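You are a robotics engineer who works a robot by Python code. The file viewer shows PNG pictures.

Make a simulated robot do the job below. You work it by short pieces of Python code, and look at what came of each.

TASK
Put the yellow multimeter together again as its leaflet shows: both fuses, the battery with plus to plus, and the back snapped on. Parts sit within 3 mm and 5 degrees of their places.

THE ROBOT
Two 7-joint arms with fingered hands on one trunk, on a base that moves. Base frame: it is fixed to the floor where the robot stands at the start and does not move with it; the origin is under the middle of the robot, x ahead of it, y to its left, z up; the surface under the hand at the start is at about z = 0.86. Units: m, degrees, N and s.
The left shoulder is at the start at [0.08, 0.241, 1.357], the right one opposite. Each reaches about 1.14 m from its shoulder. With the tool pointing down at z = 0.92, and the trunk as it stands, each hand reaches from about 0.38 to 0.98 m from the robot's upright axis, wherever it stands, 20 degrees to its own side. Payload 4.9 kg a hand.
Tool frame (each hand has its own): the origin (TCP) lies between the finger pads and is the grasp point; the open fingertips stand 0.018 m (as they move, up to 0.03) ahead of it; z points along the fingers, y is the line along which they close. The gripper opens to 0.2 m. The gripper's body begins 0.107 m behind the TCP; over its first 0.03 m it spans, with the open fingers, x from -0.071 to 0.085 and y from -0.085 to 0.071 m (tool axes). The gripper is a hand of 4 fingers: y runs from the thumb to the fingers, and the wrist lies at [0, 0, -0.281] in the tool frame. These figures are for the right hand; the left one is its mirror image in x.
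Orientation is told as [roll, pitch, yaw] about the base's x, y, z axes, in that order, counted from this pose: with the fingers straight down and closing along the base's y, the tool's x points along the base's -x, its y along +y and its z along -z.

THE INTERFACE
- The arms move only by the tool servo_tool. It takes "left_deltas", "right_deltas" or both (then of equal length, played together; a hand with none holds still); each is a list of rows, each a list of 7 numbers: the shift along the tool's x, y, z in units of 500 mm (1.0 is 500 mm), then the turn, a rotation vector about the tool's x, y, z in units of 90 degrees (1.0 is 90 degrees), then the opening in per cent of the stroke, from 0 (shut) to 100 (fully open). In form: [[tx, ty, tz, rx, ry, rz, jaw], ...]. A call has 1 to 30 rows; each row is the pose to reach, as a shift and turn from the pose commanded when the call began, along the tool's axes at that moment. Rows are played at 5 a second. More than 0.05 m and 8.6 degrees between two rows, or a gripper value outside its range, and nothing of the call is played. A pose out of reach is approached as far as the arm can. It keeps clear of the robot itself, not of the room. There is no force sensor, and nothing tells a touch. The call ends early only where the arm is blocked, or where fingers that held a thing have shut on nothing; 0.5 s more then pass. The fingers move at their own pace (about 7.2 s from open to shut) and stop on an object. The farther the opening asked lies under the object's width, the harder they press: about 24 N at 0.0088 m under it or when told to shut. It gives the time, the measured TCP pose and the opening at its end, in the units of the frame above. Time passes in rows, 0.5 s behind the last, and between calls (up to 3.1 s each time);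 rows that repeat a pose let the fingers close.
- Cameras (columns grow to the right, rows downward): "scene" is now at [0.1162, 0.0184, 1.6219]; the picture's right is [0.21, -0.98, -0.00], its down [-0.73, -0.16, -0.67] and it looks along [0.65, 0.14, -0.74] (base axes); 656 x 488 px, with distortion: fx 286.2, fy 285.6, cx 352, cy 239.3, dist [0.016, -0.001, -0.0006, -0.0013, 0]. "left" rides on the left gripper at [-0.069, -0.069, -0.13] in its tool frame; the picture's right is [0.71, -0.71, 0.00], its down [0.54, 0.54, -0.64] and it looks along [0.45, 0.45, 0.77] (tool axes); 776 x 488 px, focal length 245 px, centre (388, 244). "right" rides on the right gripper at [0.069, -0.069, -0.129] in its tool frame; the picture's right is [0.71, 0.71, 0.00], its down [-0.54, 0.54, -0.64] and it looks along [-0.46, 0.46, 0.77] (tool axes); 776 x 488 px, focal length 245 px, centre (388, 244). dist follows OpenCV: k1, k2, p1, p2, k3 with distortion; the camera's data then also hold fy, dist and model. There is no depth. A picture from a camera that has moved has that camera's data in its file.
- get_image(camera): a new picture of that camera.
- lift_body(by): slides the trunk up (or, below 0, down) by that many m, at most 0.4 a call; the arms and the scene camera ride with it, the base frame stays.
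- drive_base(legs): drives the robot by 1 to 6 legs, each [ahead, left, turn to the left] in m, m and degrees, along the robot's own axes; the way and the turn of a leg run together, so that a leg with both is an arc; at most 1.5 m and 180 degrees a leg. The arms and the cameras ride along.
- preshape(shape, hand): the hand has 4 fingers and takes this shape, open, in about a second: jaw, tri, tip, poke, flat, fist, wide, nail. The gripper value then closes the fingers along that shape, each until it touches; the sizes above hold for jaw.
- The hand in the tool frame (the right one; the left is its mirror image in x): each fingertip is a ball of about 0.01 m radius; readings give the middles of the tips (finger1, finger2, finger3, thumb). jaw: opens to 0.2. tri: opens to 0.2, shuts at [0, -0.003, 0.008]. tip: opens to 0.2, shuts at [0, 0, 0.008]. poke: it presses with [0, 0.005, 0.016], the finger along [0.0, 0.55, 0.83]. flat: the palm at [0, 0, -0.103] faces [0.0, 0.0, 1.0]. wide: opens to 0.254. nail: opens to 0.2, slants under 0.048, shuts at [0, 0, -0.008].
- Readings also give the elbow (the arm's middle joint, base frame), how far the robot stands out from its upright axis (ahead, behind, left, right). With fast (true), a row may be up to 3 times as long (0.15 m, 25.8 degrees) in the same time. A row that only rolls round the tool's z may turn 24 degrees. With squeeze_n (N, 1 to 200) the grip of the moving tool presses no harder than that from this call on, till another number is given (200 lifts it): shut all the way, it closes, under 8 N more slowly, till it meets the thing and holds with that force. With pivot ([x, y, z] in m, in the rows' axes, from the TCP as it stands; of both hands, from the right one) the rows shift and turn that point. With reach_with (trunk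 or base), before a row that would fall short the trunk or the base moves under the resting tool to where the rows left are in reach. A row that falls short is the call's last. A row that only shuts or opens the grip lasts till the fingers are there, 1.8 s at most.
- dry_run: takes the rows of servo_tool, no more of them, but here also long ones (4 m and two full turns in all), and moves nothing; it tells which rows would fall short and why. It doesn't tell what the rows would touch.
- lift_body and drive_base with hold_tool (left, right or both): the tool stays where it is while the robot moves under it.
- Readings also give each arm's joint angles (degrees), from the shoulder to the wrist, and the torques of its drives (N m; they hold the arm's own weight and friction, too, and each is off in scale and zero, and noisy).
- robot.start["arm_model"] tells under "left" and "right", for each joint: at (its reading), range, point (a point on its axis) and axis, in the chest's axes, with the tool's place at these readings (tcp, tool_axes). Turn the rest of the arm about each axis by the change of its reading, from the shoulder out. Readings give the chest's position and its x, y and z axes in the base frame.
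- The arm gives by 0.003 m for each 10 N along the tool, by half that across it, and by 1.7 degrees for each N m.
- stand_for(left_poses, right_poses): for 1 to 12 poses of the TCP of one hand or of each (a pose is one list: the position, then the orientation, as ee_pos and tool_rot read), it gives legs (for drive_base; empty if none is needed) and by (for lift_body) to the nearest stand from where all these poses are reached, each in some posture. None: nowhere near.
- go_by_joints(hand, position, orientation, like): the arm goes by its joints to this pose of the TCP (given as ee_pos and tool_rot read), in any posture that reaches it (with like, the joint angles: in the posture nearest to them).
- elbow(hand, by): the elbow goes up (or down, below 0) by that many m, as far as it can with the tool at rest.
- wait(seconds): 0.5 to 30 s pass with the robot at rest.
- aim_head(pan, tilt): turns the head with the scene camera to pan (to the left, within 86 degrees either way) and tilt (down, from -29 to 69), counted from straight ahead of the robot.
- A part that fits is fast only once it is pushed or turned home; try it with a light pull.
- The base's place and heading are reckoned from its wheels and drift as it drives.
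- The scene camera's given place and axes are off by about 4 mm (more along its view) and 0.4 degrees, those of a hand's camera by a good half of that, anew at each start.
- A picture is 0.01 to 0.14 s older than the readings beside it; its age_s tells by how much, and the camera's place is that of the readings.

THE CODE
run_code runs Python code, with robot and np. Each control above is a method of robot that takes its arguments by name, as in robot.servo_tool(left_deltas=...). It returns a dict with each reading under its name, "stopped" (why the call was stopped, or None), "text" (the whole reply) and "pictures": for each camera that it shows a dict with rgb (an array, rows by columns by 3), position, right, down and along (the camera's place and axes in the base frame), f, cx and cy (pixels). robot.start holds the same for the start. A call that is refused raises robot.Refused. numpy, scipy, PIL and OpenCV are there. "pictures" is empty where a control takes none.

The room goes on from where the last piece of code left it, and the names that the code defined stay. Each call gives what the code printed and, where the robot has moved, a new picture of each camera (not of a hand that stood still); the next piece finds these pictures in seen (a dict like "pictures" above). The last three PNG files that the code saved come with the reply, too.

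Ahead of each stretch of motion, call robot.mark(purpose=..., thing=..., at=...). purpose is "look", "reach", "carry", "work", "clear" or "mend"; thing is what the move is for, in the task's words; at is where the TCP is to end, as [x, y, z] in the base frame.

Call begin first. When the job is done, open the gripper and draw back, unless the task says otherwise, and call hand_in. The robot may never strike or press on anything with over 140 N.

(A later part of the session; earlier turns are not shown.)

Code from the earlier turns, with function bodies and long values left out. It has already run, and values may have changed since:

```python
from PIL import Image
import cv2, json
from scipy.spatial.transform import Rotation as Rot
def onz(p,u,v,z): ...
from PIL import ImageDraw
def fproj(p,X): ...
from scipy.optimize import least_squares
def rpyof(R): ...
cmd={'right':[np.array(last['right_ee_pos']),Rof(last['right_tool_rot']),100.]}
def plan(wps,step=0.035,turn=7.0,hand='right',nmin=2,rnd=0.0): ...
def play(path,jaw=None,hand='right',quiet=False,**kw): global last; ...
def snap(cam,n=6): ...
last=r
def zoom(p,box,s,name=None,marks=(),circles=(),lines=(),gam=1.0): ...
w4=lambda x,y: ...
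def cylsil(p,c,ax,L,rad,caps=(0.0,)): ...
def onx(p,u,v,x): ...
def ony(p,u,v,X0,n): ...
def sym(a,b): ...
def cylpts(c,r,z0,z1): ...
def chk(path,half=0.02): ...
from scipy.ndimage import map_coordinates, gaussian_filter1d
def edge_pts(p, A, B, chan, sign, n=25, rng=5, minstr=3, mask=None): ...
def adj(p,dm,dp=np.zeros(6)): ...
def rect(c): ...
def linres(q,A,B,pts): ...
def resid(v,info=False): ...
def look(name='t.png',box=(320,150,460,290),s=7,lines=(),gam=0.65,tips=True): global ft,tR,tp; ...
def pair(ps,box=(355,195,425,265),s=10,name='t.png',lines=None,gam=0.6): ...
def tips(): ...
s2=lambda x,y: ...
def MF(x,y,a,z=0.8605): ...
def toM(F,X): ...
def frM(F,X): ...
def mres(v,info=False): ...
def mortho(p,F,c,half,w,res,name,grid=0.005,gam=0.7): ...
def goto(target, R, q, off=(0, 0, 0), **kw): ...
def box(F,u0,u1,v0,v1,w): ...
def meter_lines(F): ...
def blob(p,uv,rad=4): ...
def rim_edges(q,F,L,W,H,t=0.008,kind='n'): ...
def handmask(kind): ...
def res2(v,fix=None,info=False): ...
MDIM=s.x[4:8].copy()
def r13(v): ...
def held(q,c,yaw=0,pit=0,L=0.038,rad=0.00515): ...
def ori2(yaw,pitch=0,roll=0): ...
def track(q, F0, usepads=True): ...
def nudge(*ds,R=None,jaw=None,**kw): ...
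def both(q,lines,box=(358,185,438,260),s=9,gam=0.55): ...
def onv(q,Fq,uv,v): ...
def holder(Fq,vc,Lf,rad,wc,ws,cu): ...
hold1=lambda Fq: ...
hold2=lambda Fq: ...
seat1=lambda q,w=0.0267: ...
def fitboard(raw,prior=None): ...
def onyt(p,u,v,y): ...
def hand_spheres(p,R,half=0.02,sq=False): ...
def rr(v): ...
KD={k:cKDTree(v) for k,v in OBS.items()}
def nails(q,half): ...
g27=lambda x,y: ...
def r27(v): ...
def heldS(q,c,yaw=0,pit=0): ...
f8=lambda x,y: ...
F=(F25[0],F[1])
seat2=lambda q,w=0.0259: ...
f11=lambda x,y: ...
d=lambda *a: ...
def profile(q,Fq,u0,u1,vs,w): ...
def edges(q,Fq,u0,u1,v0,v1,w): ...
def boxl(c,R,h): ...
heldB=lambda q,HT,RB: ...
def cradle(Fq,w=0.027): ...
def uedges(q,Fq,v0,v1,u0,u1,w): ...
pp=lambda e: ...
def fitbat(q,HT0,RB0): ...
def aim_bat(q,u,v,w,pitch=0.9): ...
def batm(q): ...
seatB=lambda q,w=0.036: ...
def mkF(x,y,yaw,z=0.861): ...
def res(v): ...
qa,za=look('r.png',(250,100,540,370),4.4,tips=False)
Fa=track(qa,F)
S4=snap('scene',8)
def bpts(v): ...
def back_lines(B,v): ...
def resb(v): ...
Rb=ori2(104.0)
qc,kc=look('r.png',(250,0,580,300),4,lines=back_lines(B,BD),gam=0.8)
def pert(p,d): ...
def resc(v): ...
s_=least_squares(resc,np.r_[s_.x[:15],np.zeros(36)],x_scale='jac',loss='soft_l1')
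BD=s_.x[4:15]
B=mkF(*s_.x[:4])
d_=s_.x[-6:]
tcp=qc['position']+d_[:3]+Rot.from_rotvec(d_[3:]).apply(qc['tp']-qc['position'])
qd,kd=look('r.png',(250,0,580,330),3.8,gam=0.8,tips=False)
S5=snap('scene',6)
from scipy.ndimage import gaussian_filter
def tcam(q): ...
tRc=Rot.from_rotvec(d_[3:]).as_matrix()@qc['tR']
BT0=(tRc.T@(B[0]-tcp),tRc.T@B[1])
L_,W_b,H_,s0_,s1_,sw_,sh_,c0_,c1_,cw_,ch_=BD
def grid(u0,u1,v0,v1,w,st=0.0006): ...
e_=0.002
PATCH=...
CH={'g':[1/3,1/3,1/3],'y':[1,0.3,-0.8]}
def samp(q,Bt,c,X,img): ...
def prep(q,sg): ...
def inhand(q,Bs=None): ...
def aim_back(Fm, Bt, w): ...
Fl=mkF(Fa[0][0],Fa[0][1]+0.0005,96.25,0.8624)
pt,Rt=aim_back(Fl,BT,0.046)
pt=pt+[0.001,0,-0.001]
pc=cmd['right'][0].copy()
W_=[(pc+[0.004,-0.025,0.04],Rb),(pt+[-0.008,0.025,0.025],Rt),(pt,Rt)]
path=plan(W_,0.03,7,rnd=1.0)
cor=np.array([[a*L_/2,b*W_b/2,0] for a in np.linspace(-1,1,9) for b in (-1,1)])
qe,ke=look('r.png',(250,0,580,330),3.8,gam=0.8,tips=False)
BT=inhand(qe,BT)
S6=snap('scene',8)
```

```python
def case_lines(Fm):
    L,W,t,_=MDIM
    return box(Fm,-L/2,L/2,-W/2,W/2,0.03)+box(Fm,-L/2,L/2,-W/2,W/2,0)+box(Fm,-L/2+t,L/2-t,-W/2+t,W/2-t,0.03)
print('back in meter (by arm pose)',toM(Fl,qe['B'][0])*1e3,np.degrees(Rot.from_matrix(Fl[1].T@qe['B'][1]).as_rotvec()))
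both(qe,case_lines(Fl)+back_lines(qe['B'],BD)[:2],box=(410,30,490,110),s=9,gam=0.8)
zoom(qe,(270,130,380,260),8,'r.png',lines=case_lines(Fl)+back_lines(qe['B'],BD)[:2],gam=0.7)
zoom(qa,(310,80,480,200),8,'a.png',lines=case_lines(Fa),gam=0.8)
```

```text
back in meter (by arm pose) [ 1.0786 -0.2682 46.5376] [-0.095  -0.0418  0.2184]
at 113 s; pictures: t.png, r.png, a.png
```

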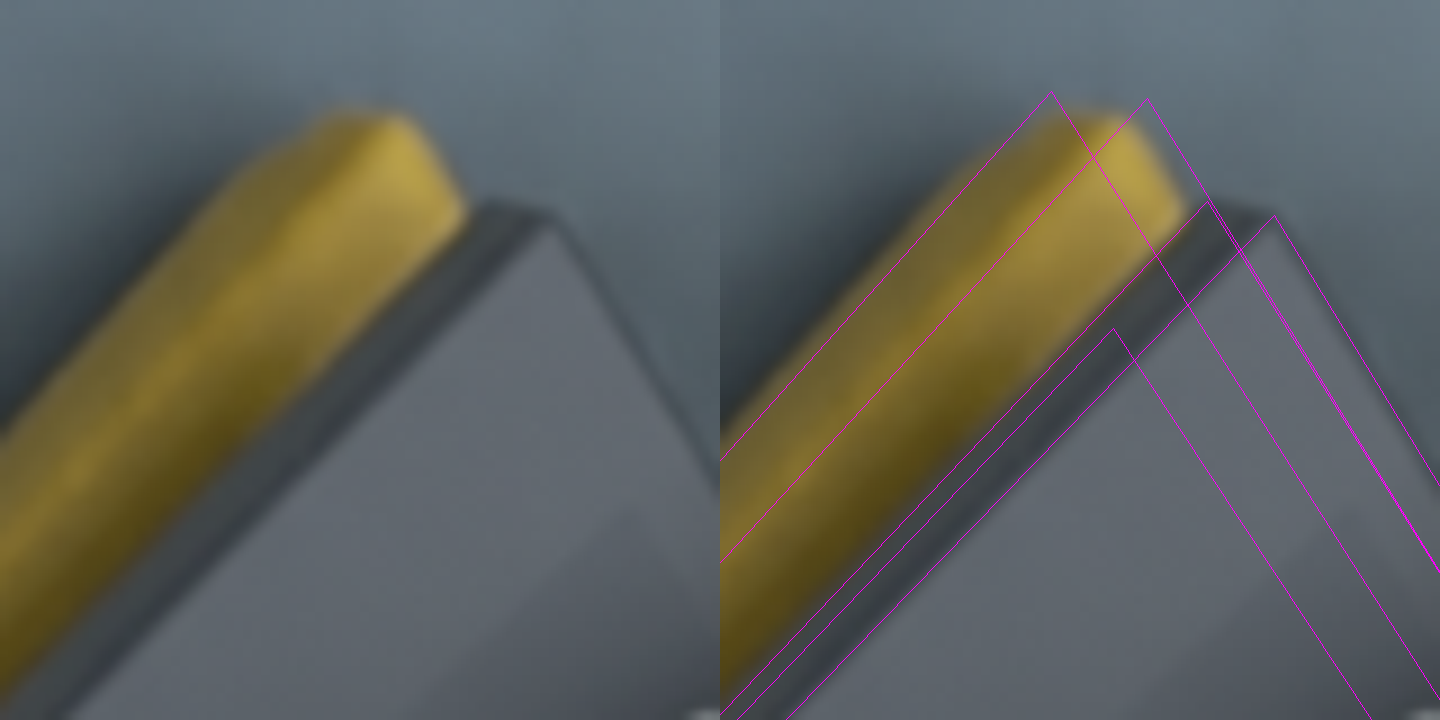

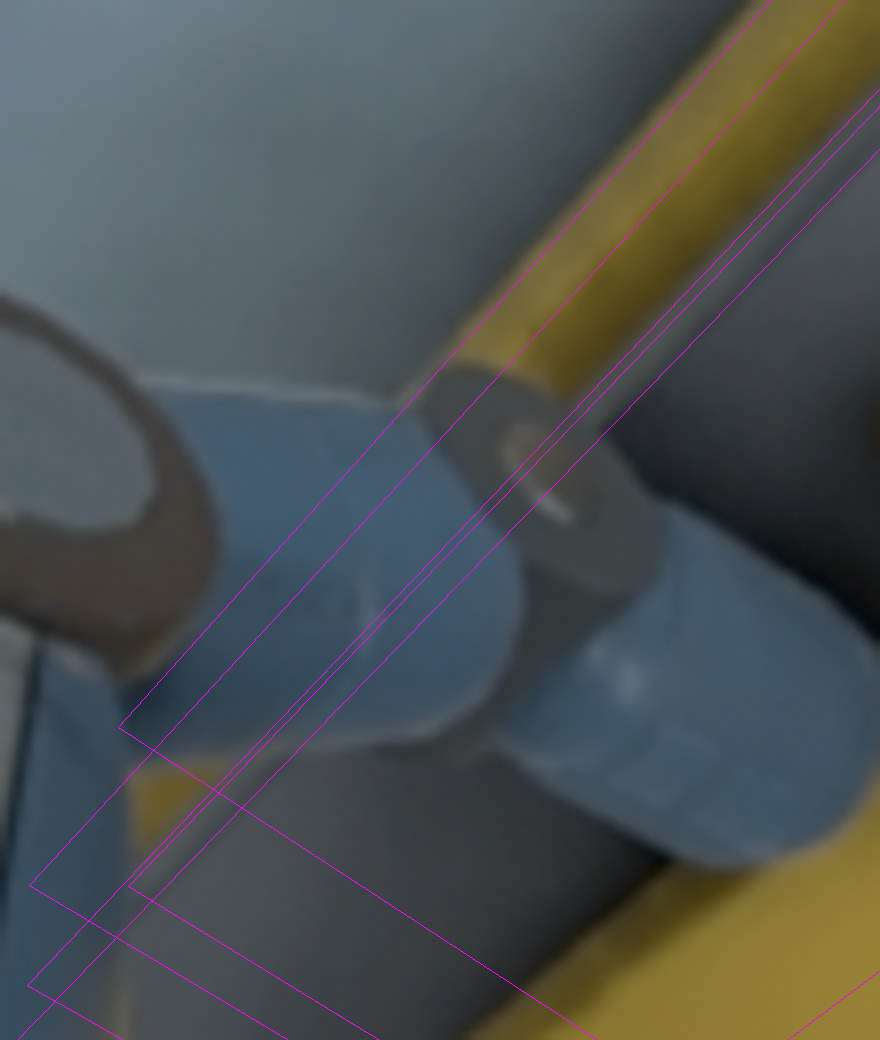

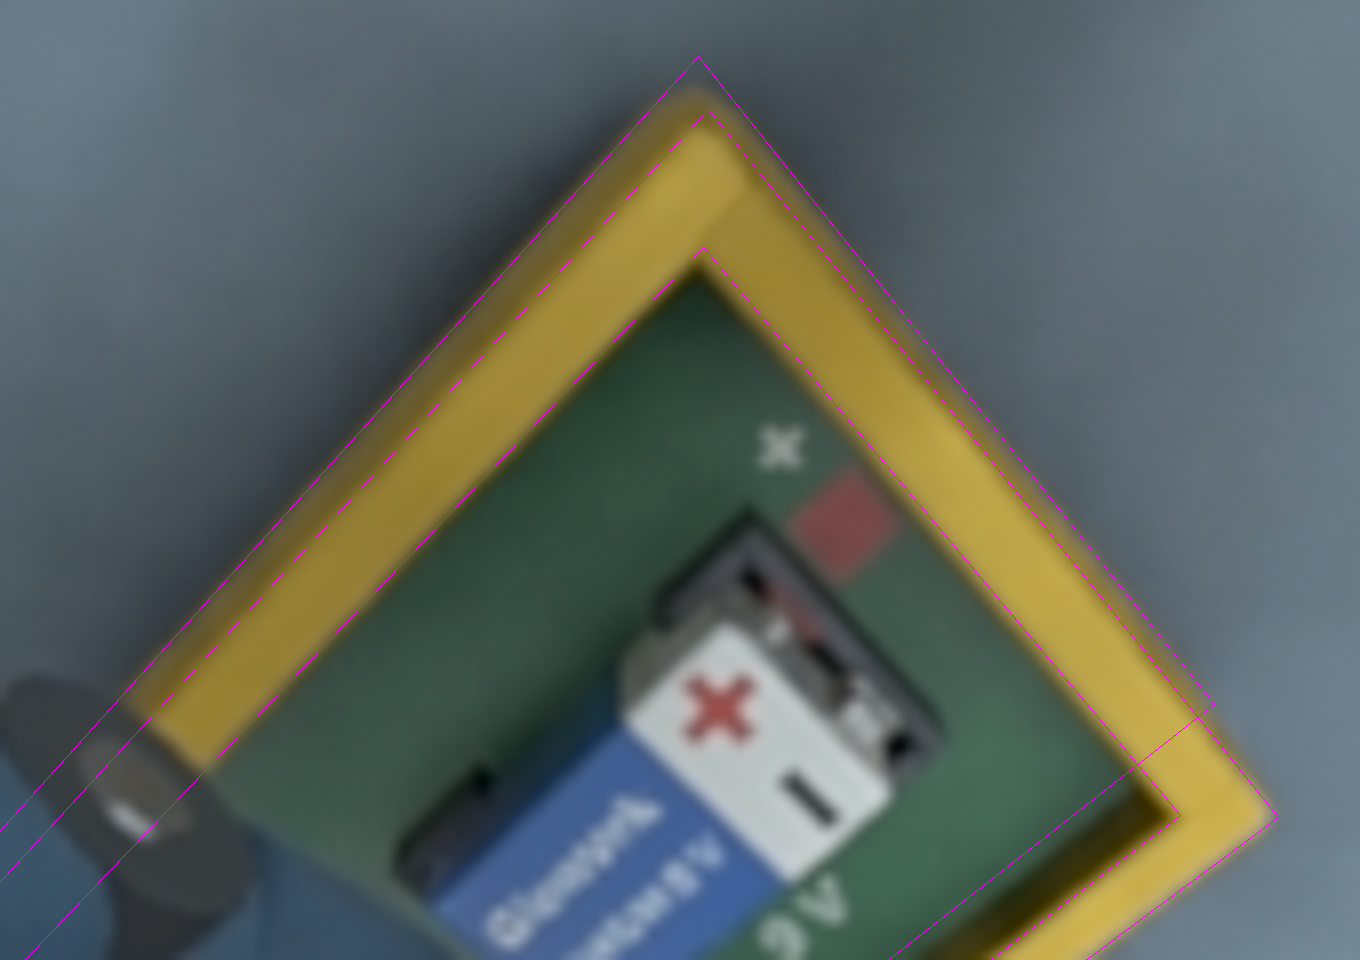

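```python
Rn=Rot.from_euler('z',-0.2,degrees=True).as_matrix()@cmd['right'][1]
nudge((-1.2,0.3,-4),(-1.8,0.5,-9),(-1.8,0.5,-12.5),R=Rn,jaw=7)
qf,kf=look('r.png',(250,0,580,330),3.8,gam=0.8,tips=False); BT=inhand(qf,BT)
print('back in meter (by arm pose)',toM(Fl,qf['B'][0])*1e3,np.degrees(Rot.from_matrix(Fl[1].T@qf['B'][1]).as_rotvec()))
both(qf,case_lines(Fl)+back_lines(qf['B'],BD)[:2],box=(410,30,490,110),s=9,gam=0.8)
S7=snap('scene',8); zoom(S7,(400,290,530,410),9,'s.png')
```

```text
t 114.0 stopped None
  ee_pos [0.6999, -0.0027, 0.9121]
  tool_rot [-0.2, -0.5, 95.9]
  width 0.0255
  fingertips [[0.1148, 0.0006, 0.0059], [-0.0001, 0.0213, -0.0089], [-0.1162, -0.0003, 0.0067], [0.0006, -0.0203, -0.0096]]
  joint angles [49.2, 98.5, -121.6, 134.6, 72.2, -61.3, -68.6]
  joint torques [0.45, 26.55, 11.37, 1.58, -0.42, -0.19, 0.05]
  elbow [0.8254, -0.343, 1.399]
  base [0.2022, -0.061, 29.7] chest [0.2088, -0.0571, 1.3555]
cam tcp [ 0.7004 -0.0028  0.9113] [-0.1608 -0.544  95.939 ] cmd [ 0.702  -0.002   0.9098] [-0.158  -0.6106 96.0284]
rms 0.116 back origin in tool [ 0.54  1.05 14.93] rot [1.07 0.52 0.39] tcp in back [-0.41  1.32 14.92]
back in meter (by arm pose) [-1.2767 -0.124  33.9259] [ 1.2331  0.0236 -0.7074]
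at 114 s; pictures: scene, right, r.png, t.png, s.png
```

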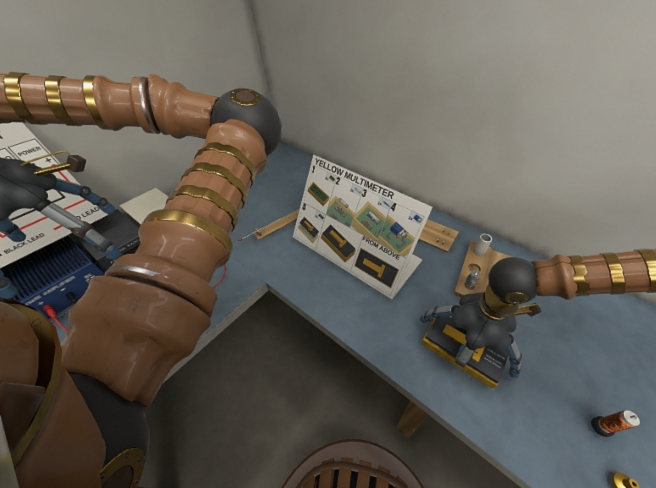

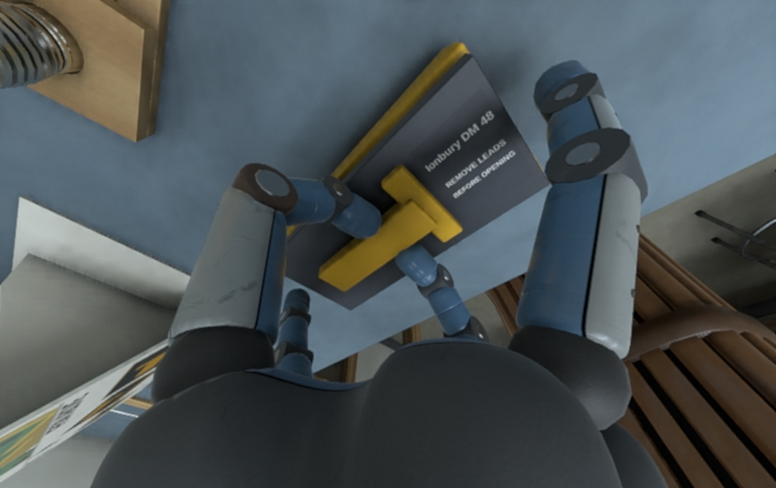

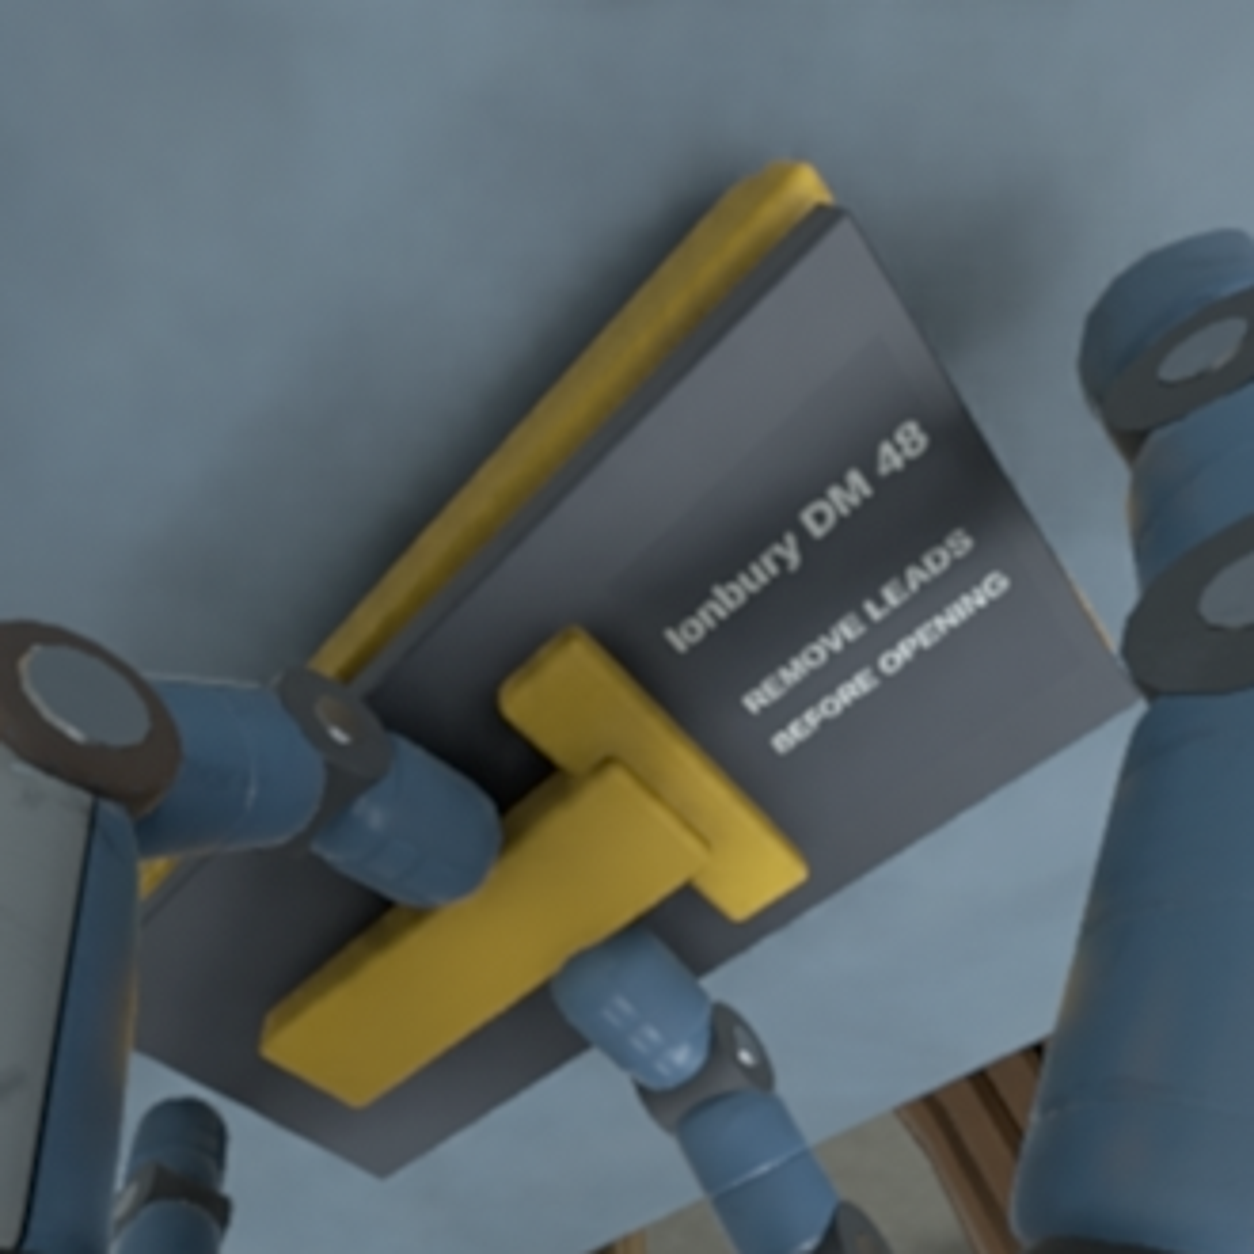

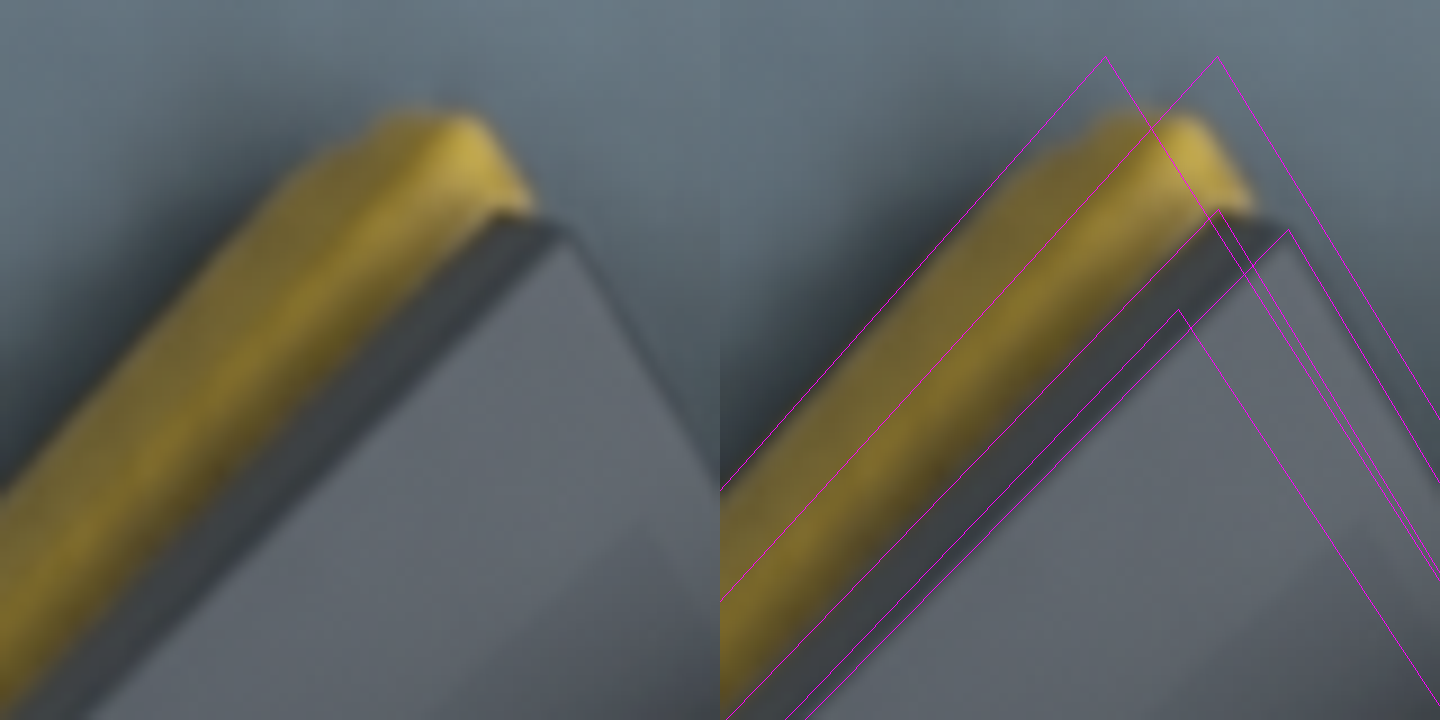

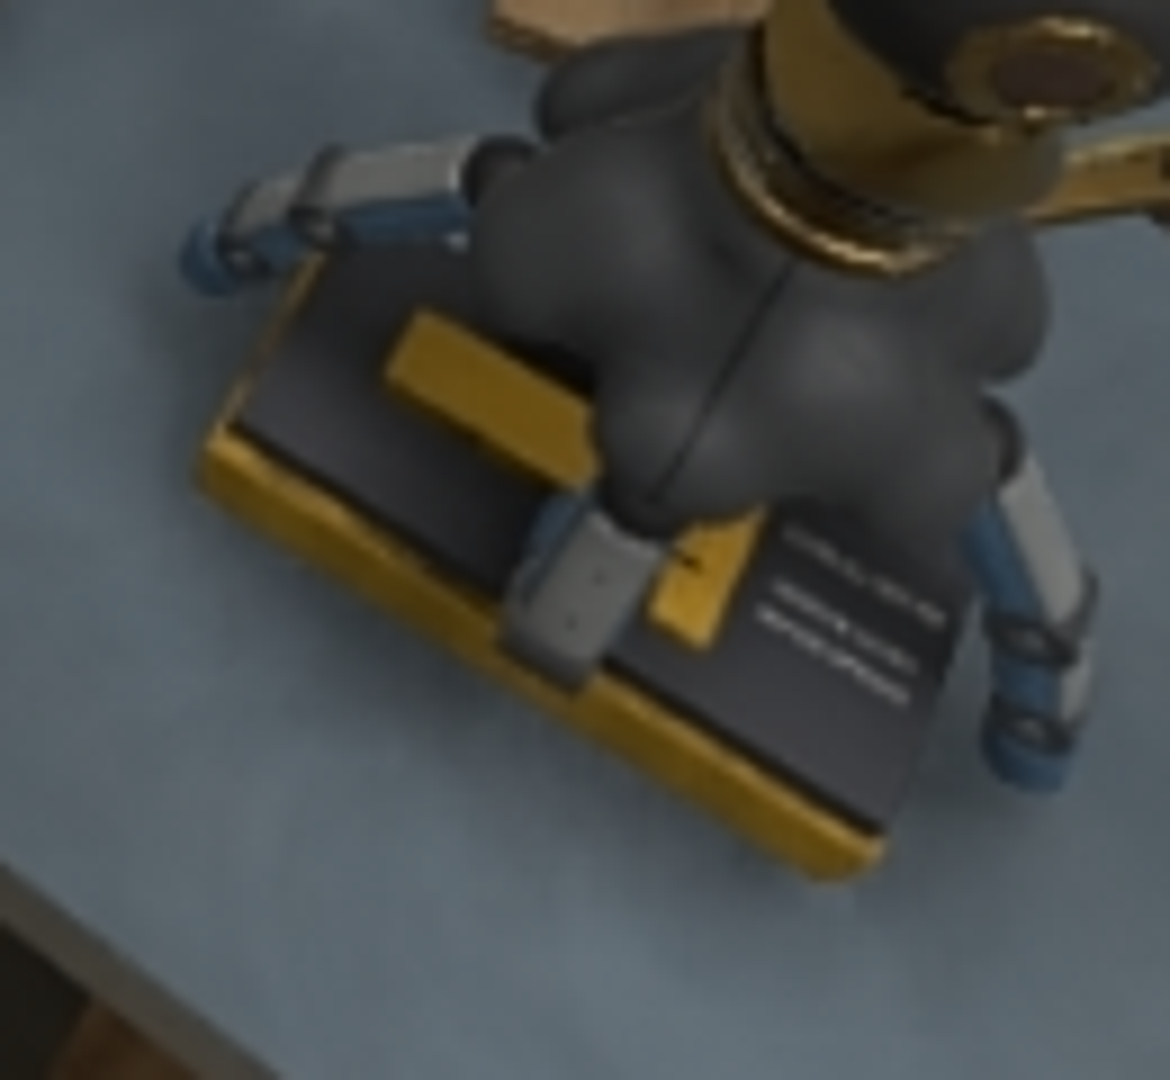

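```python
def prof(p,Fm,A,Bq,n,w,s=np.arange(-0.012,0.0121,0.0002)):
    # colour profile across the line A->B (meter axes, at height w), along the normal n
    t=np.linspace(0,1,25)[:,None,None]; X=np.array(A)+t*(np.array(Bq)-np.array(A))+s[None,:,None]*np.array(n)
    X=np.concatenate([X,np.full(X.shape[:2]+(1,),w)],-1).reshape(-1,3); uv=fproj(p,frM(Fm,X))
    return s*1e3,np.stack([map_coordinates(p['rgb'][...,c].astype(float),[uv[:,1],uv[:,0]],order=3).reshape(25,-1).mean(0) for c in range(3)],1)
def top(p,Fm,w,ub=(-0.105,0.105),vb_=(-0.056,0.056),res=0.00015,gam=0.7,lines=()):
    U,V=np.meshgrid(np.arange(*ub,res),np.arange(vb_[1],vb_[0],-res)); uv=fproj(p,frM(Fm,np.c_[U.ravel(),V.ravel(),np.full(U.size,w)])).reshape(*U.shape,2).astype(np.float32)
    a=cv2.remap((255*(p['rgb']/255.)**gam).astype(np.uint8),uv[...,0],uv[...,1],cv2.INTER_CUBIC); im=Image.fromarray(a); d=ImageDraw.Draw(im)
    for u0,u1,v0,v1 in lines: d.rectangle([(u0-ub[0])/res,(vb_[1]-v1)/res,(u1-ub[0])/res,(vb_[1]-v0)/res],outline=(255,0,255))
    return np.array(im)
# scene camera: case pose from the free view S4, carried to a later view by the background
def scene_case(p):
    Fc=Fl; L,W,t,_=MDIM
    for it in range(3):
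        E_=[]
        for A,Bq,c,sg in [([-L/2,W/2,.03],[L/2,W/2,.03],[1,0,-1],-1),([-L/2+t,W/2-t,.03],[L/2-t,W/2-t,.03],[.5,.5,0],1),([-L/2+t,t-W/2,.03],[L/2-t,t-W/2,.03],[1,0,0],-1),([-L/2,-W/2,.03],[L/2,-W/2,.03],[.5,.5,0],1),
          ([-L/2,W/2,.03],[-L/2,-W/2,.03],[1,0,-1],1),([t-L/2,W/2-t,.03],[t-L/2,t-W/2,.03],[1,0,0],-1),([L/2,-W/2,.03],[L/2,W/2,.03],[1,0,-1],1),([L/2-t,t-W/2,.03],[L/2-t,W/2-t,.03],[1,0,0],-1)]:
            pts=edge_pts(p,*frM(Fc,[A,Bq]),c,sg,n=30,rng=4 if it==0 else 2,minstr=2); E_.append((np.array(A),np.array(Bq),np.array([onz(p,*u,Fl[0][2]+0.03) for u in pts])))
        def rs(v,each=False):
            Fx=mkF(*v,Fl[0][2]); r=[]
            for A,Bq,X in E_:
                k=1 if A[1]==Bq[1] else 0; r.append((toM(Fx,X)[:,k]-A[k])*1e3)
            return [round(x.mean(),2) for x in r] if each else np.concatenate(r)
        so=least_squares(rs,[*Fc[0][:2],96.2],x_scale='jac',loss='soft_l1'); Fc=mkF(*so.x,Fl[0][2])
    print(so.x,rs(so.x,True)); return Fc
FS4=scene_case(S4)
def onS4(p):
    m=np.zeros((488,656),np.uint8); m[400:488,380:650]=255; m[160:300,295:430]=255; m[280:420,200:400]=255
    m[205:345,300:440]=0
    g=lambda q:cv2.GaussianBlur(cv2.cvtColor(q['rgb'],cv2.COLOR_RGB2GRAY).astype(np.float32),(0,0),0.8)
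    cc,Hm=cv2.findTransformECC(g(S4),g(p),np.eye(2,3,dtype=np.float32),cv2.MOTION_EUCLIDEAN,(3,200,1e-7),m,1)
    print('ecc',round(cc,4),(Hm@[465,360,1]-[465,360]).round(2))
    return dict(S4,rgb=cv2.warpAffine(p['rgb'],Hm,(656,488),flags=cv2.INTER_CUBIC|cv2.WARP_INVERSE_MAP))
S7w=onS4(S7)
cs=[(-.095,.095,-.0459,.0459)]; bk=[(-L_/2,L_/2,-W_b/2,W_b/2)]
Image.fromarray(np.vstack([top(S4,FS4,0.03,lines=cs,res=.0002),top(S7w,FS4,0.03,lines=cs,res=.0002)])).save('a.png')
Image.fromarray(np.vstack([top(S7w,FS4,0.0335+H_,lines=bk,res=.0002),top(S7w,FS4,0.0335+H_+sh_,lines=[(s0_,s1_,-sw_,sw_)],res=.0002)])).save('b.png')
Image.fromarray(np.vstack([top(qf,Fl,0.03,lines=cs),top(qf,Fl,0.0339+H_,lines=bk)])).save('c.png')
```

```text
[ 0.7013 -0.009  96.6074] [np.float64(0.76), np.float64(-0.24), np.float64(-0.08), np.float64(-0.33), np.float64(-0.87), np.float64(0.0), np.float64(0.44), np.float64(0.26)]
ecc 0.975 [-0.71  0.38]
at 114 s; pictures: a.png, b.png, c.png
```

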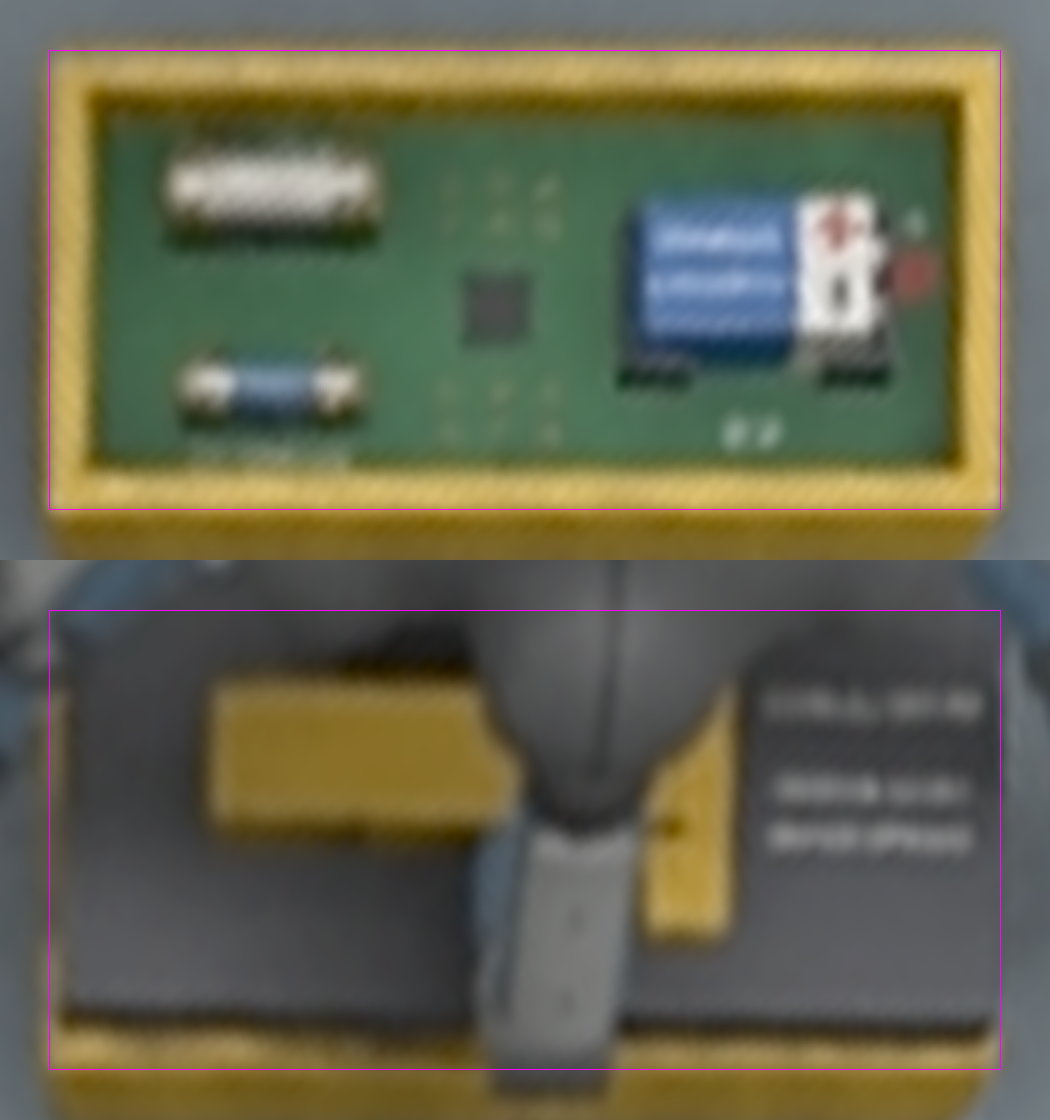

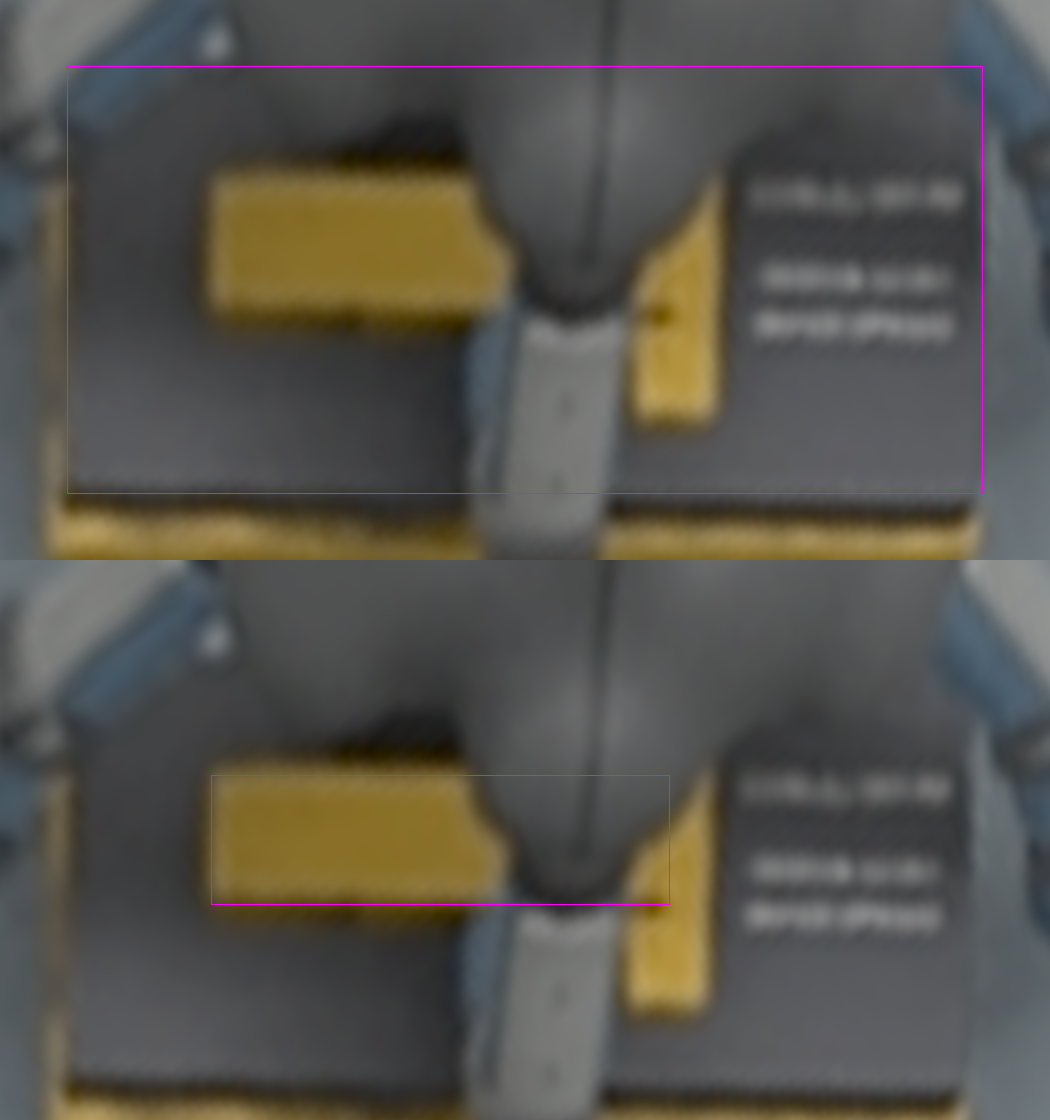

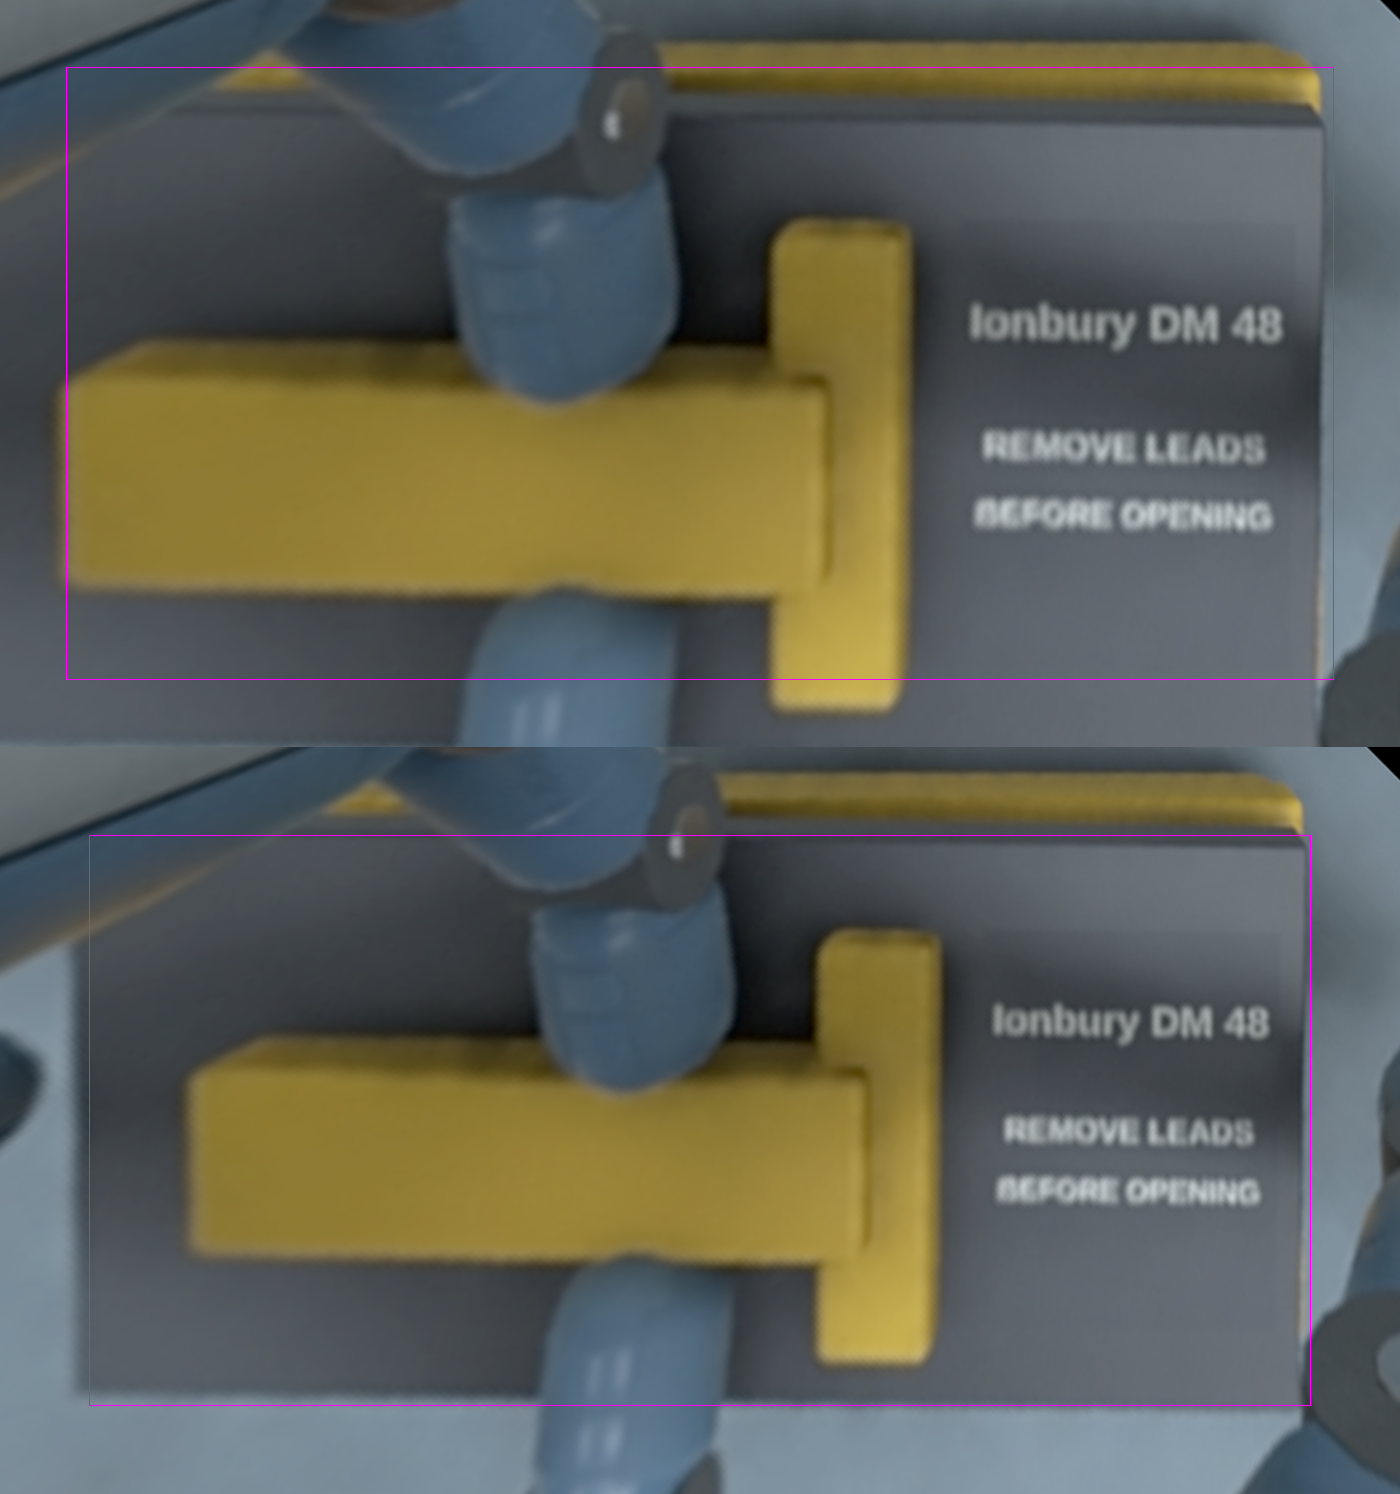

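```python
Rn=Rot.from_euler('z',0.3,degrees=True).as_matrix()@cmd['right'][1]
robot.mark(purpose='work',thing='back',at=(cmd['right'][0]-[0,0,0.004]).tolist())
nudge((-0.3,0,-2),(-0.3,0,-4),(-0.3,0,-6.5),(-0.3,0,-9),R=Rn,jaw=7)
def state(tag):
    q,k=look('r.png',(250,0,580,330),3.8,gam=0.8,tips=False); Bt=inhand(q,BT)
    print('back in meter (by arm pose)',toM(Fl,q['B'][0])*1e3,np.degrees(Rot.from_matrix(Fl[1].T@q['B'][1]).as_rotvec()))
    S=snap('scene',8); q['S']=onS4(S); q['tq']=last['right_joint torques']
    return q
qg=state('g')
def corner(qs,box=(420,28,485,93),s=7,name='t.png'):
    ims=[]
    for q in qs: zoom(q,box,s,'/tmp/t1.png',gam=0.7); ims.append(np.array(Image.open('/tmp/t1.png')))
    Image.fromarray(np.hstack(ims)).save(name)
corner([qf,qg],s=10)
Image.fromarray(np.vstack([top(S7w,FS4,0.03,res=.0002,vb_=(-.07,.04)),top(qg['S'],FS4,0.03,res=.0002,vb_=(-.07,.04))])).save('a.png')
```

```text
t 115.1 stopped None
  ee_pos [0.7009, -0.0009, 0.9088]
  tool_rot [-0.5, -0.5, 96.3]
  width 0.0281
  fingertips [[0.1148, 0.0006, 0.0059], [-0.0002, 0.0206, -0.0099], [-0.1162, -0.0003, 0.0067], [0.0, -0.0199, -0.0122]]
  joint angles [48.9, 98.0, -122.0, 134.3, 71.5, -61.4, -68.7]
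  joint torques [-0.61, 21.56, 6.85, 0.77, -0.48, 0.41, -0.01]
  elbow [0.8219, -0.3428, 1.399]
  base [0.2022, -0.0611, 29.7] chest [0.2063, -0.0565, 1.3551]
cam tcp [ 0.701  -0.0023  0.9078] [-0.578  -0.5664 96.378 ] cmd [ 0.702  -0.0017  0.9008] [-0.158  -0.6106 96.3284]
rms 0.124 back origin in tool [ 0.77  1.4  12.77] rot [2.12 0.54 0.85] tcp in back [-0.68  1.86 12.72]
back in meter (by arm pose) [-1.5247  0.3298 32.6098] [ 2.6928  0.0335 -0.7398]
ecc 0.973 [-0.61  0.31]
at 115 s; pictures: scene, right, t1.png, t.png, a.png
```

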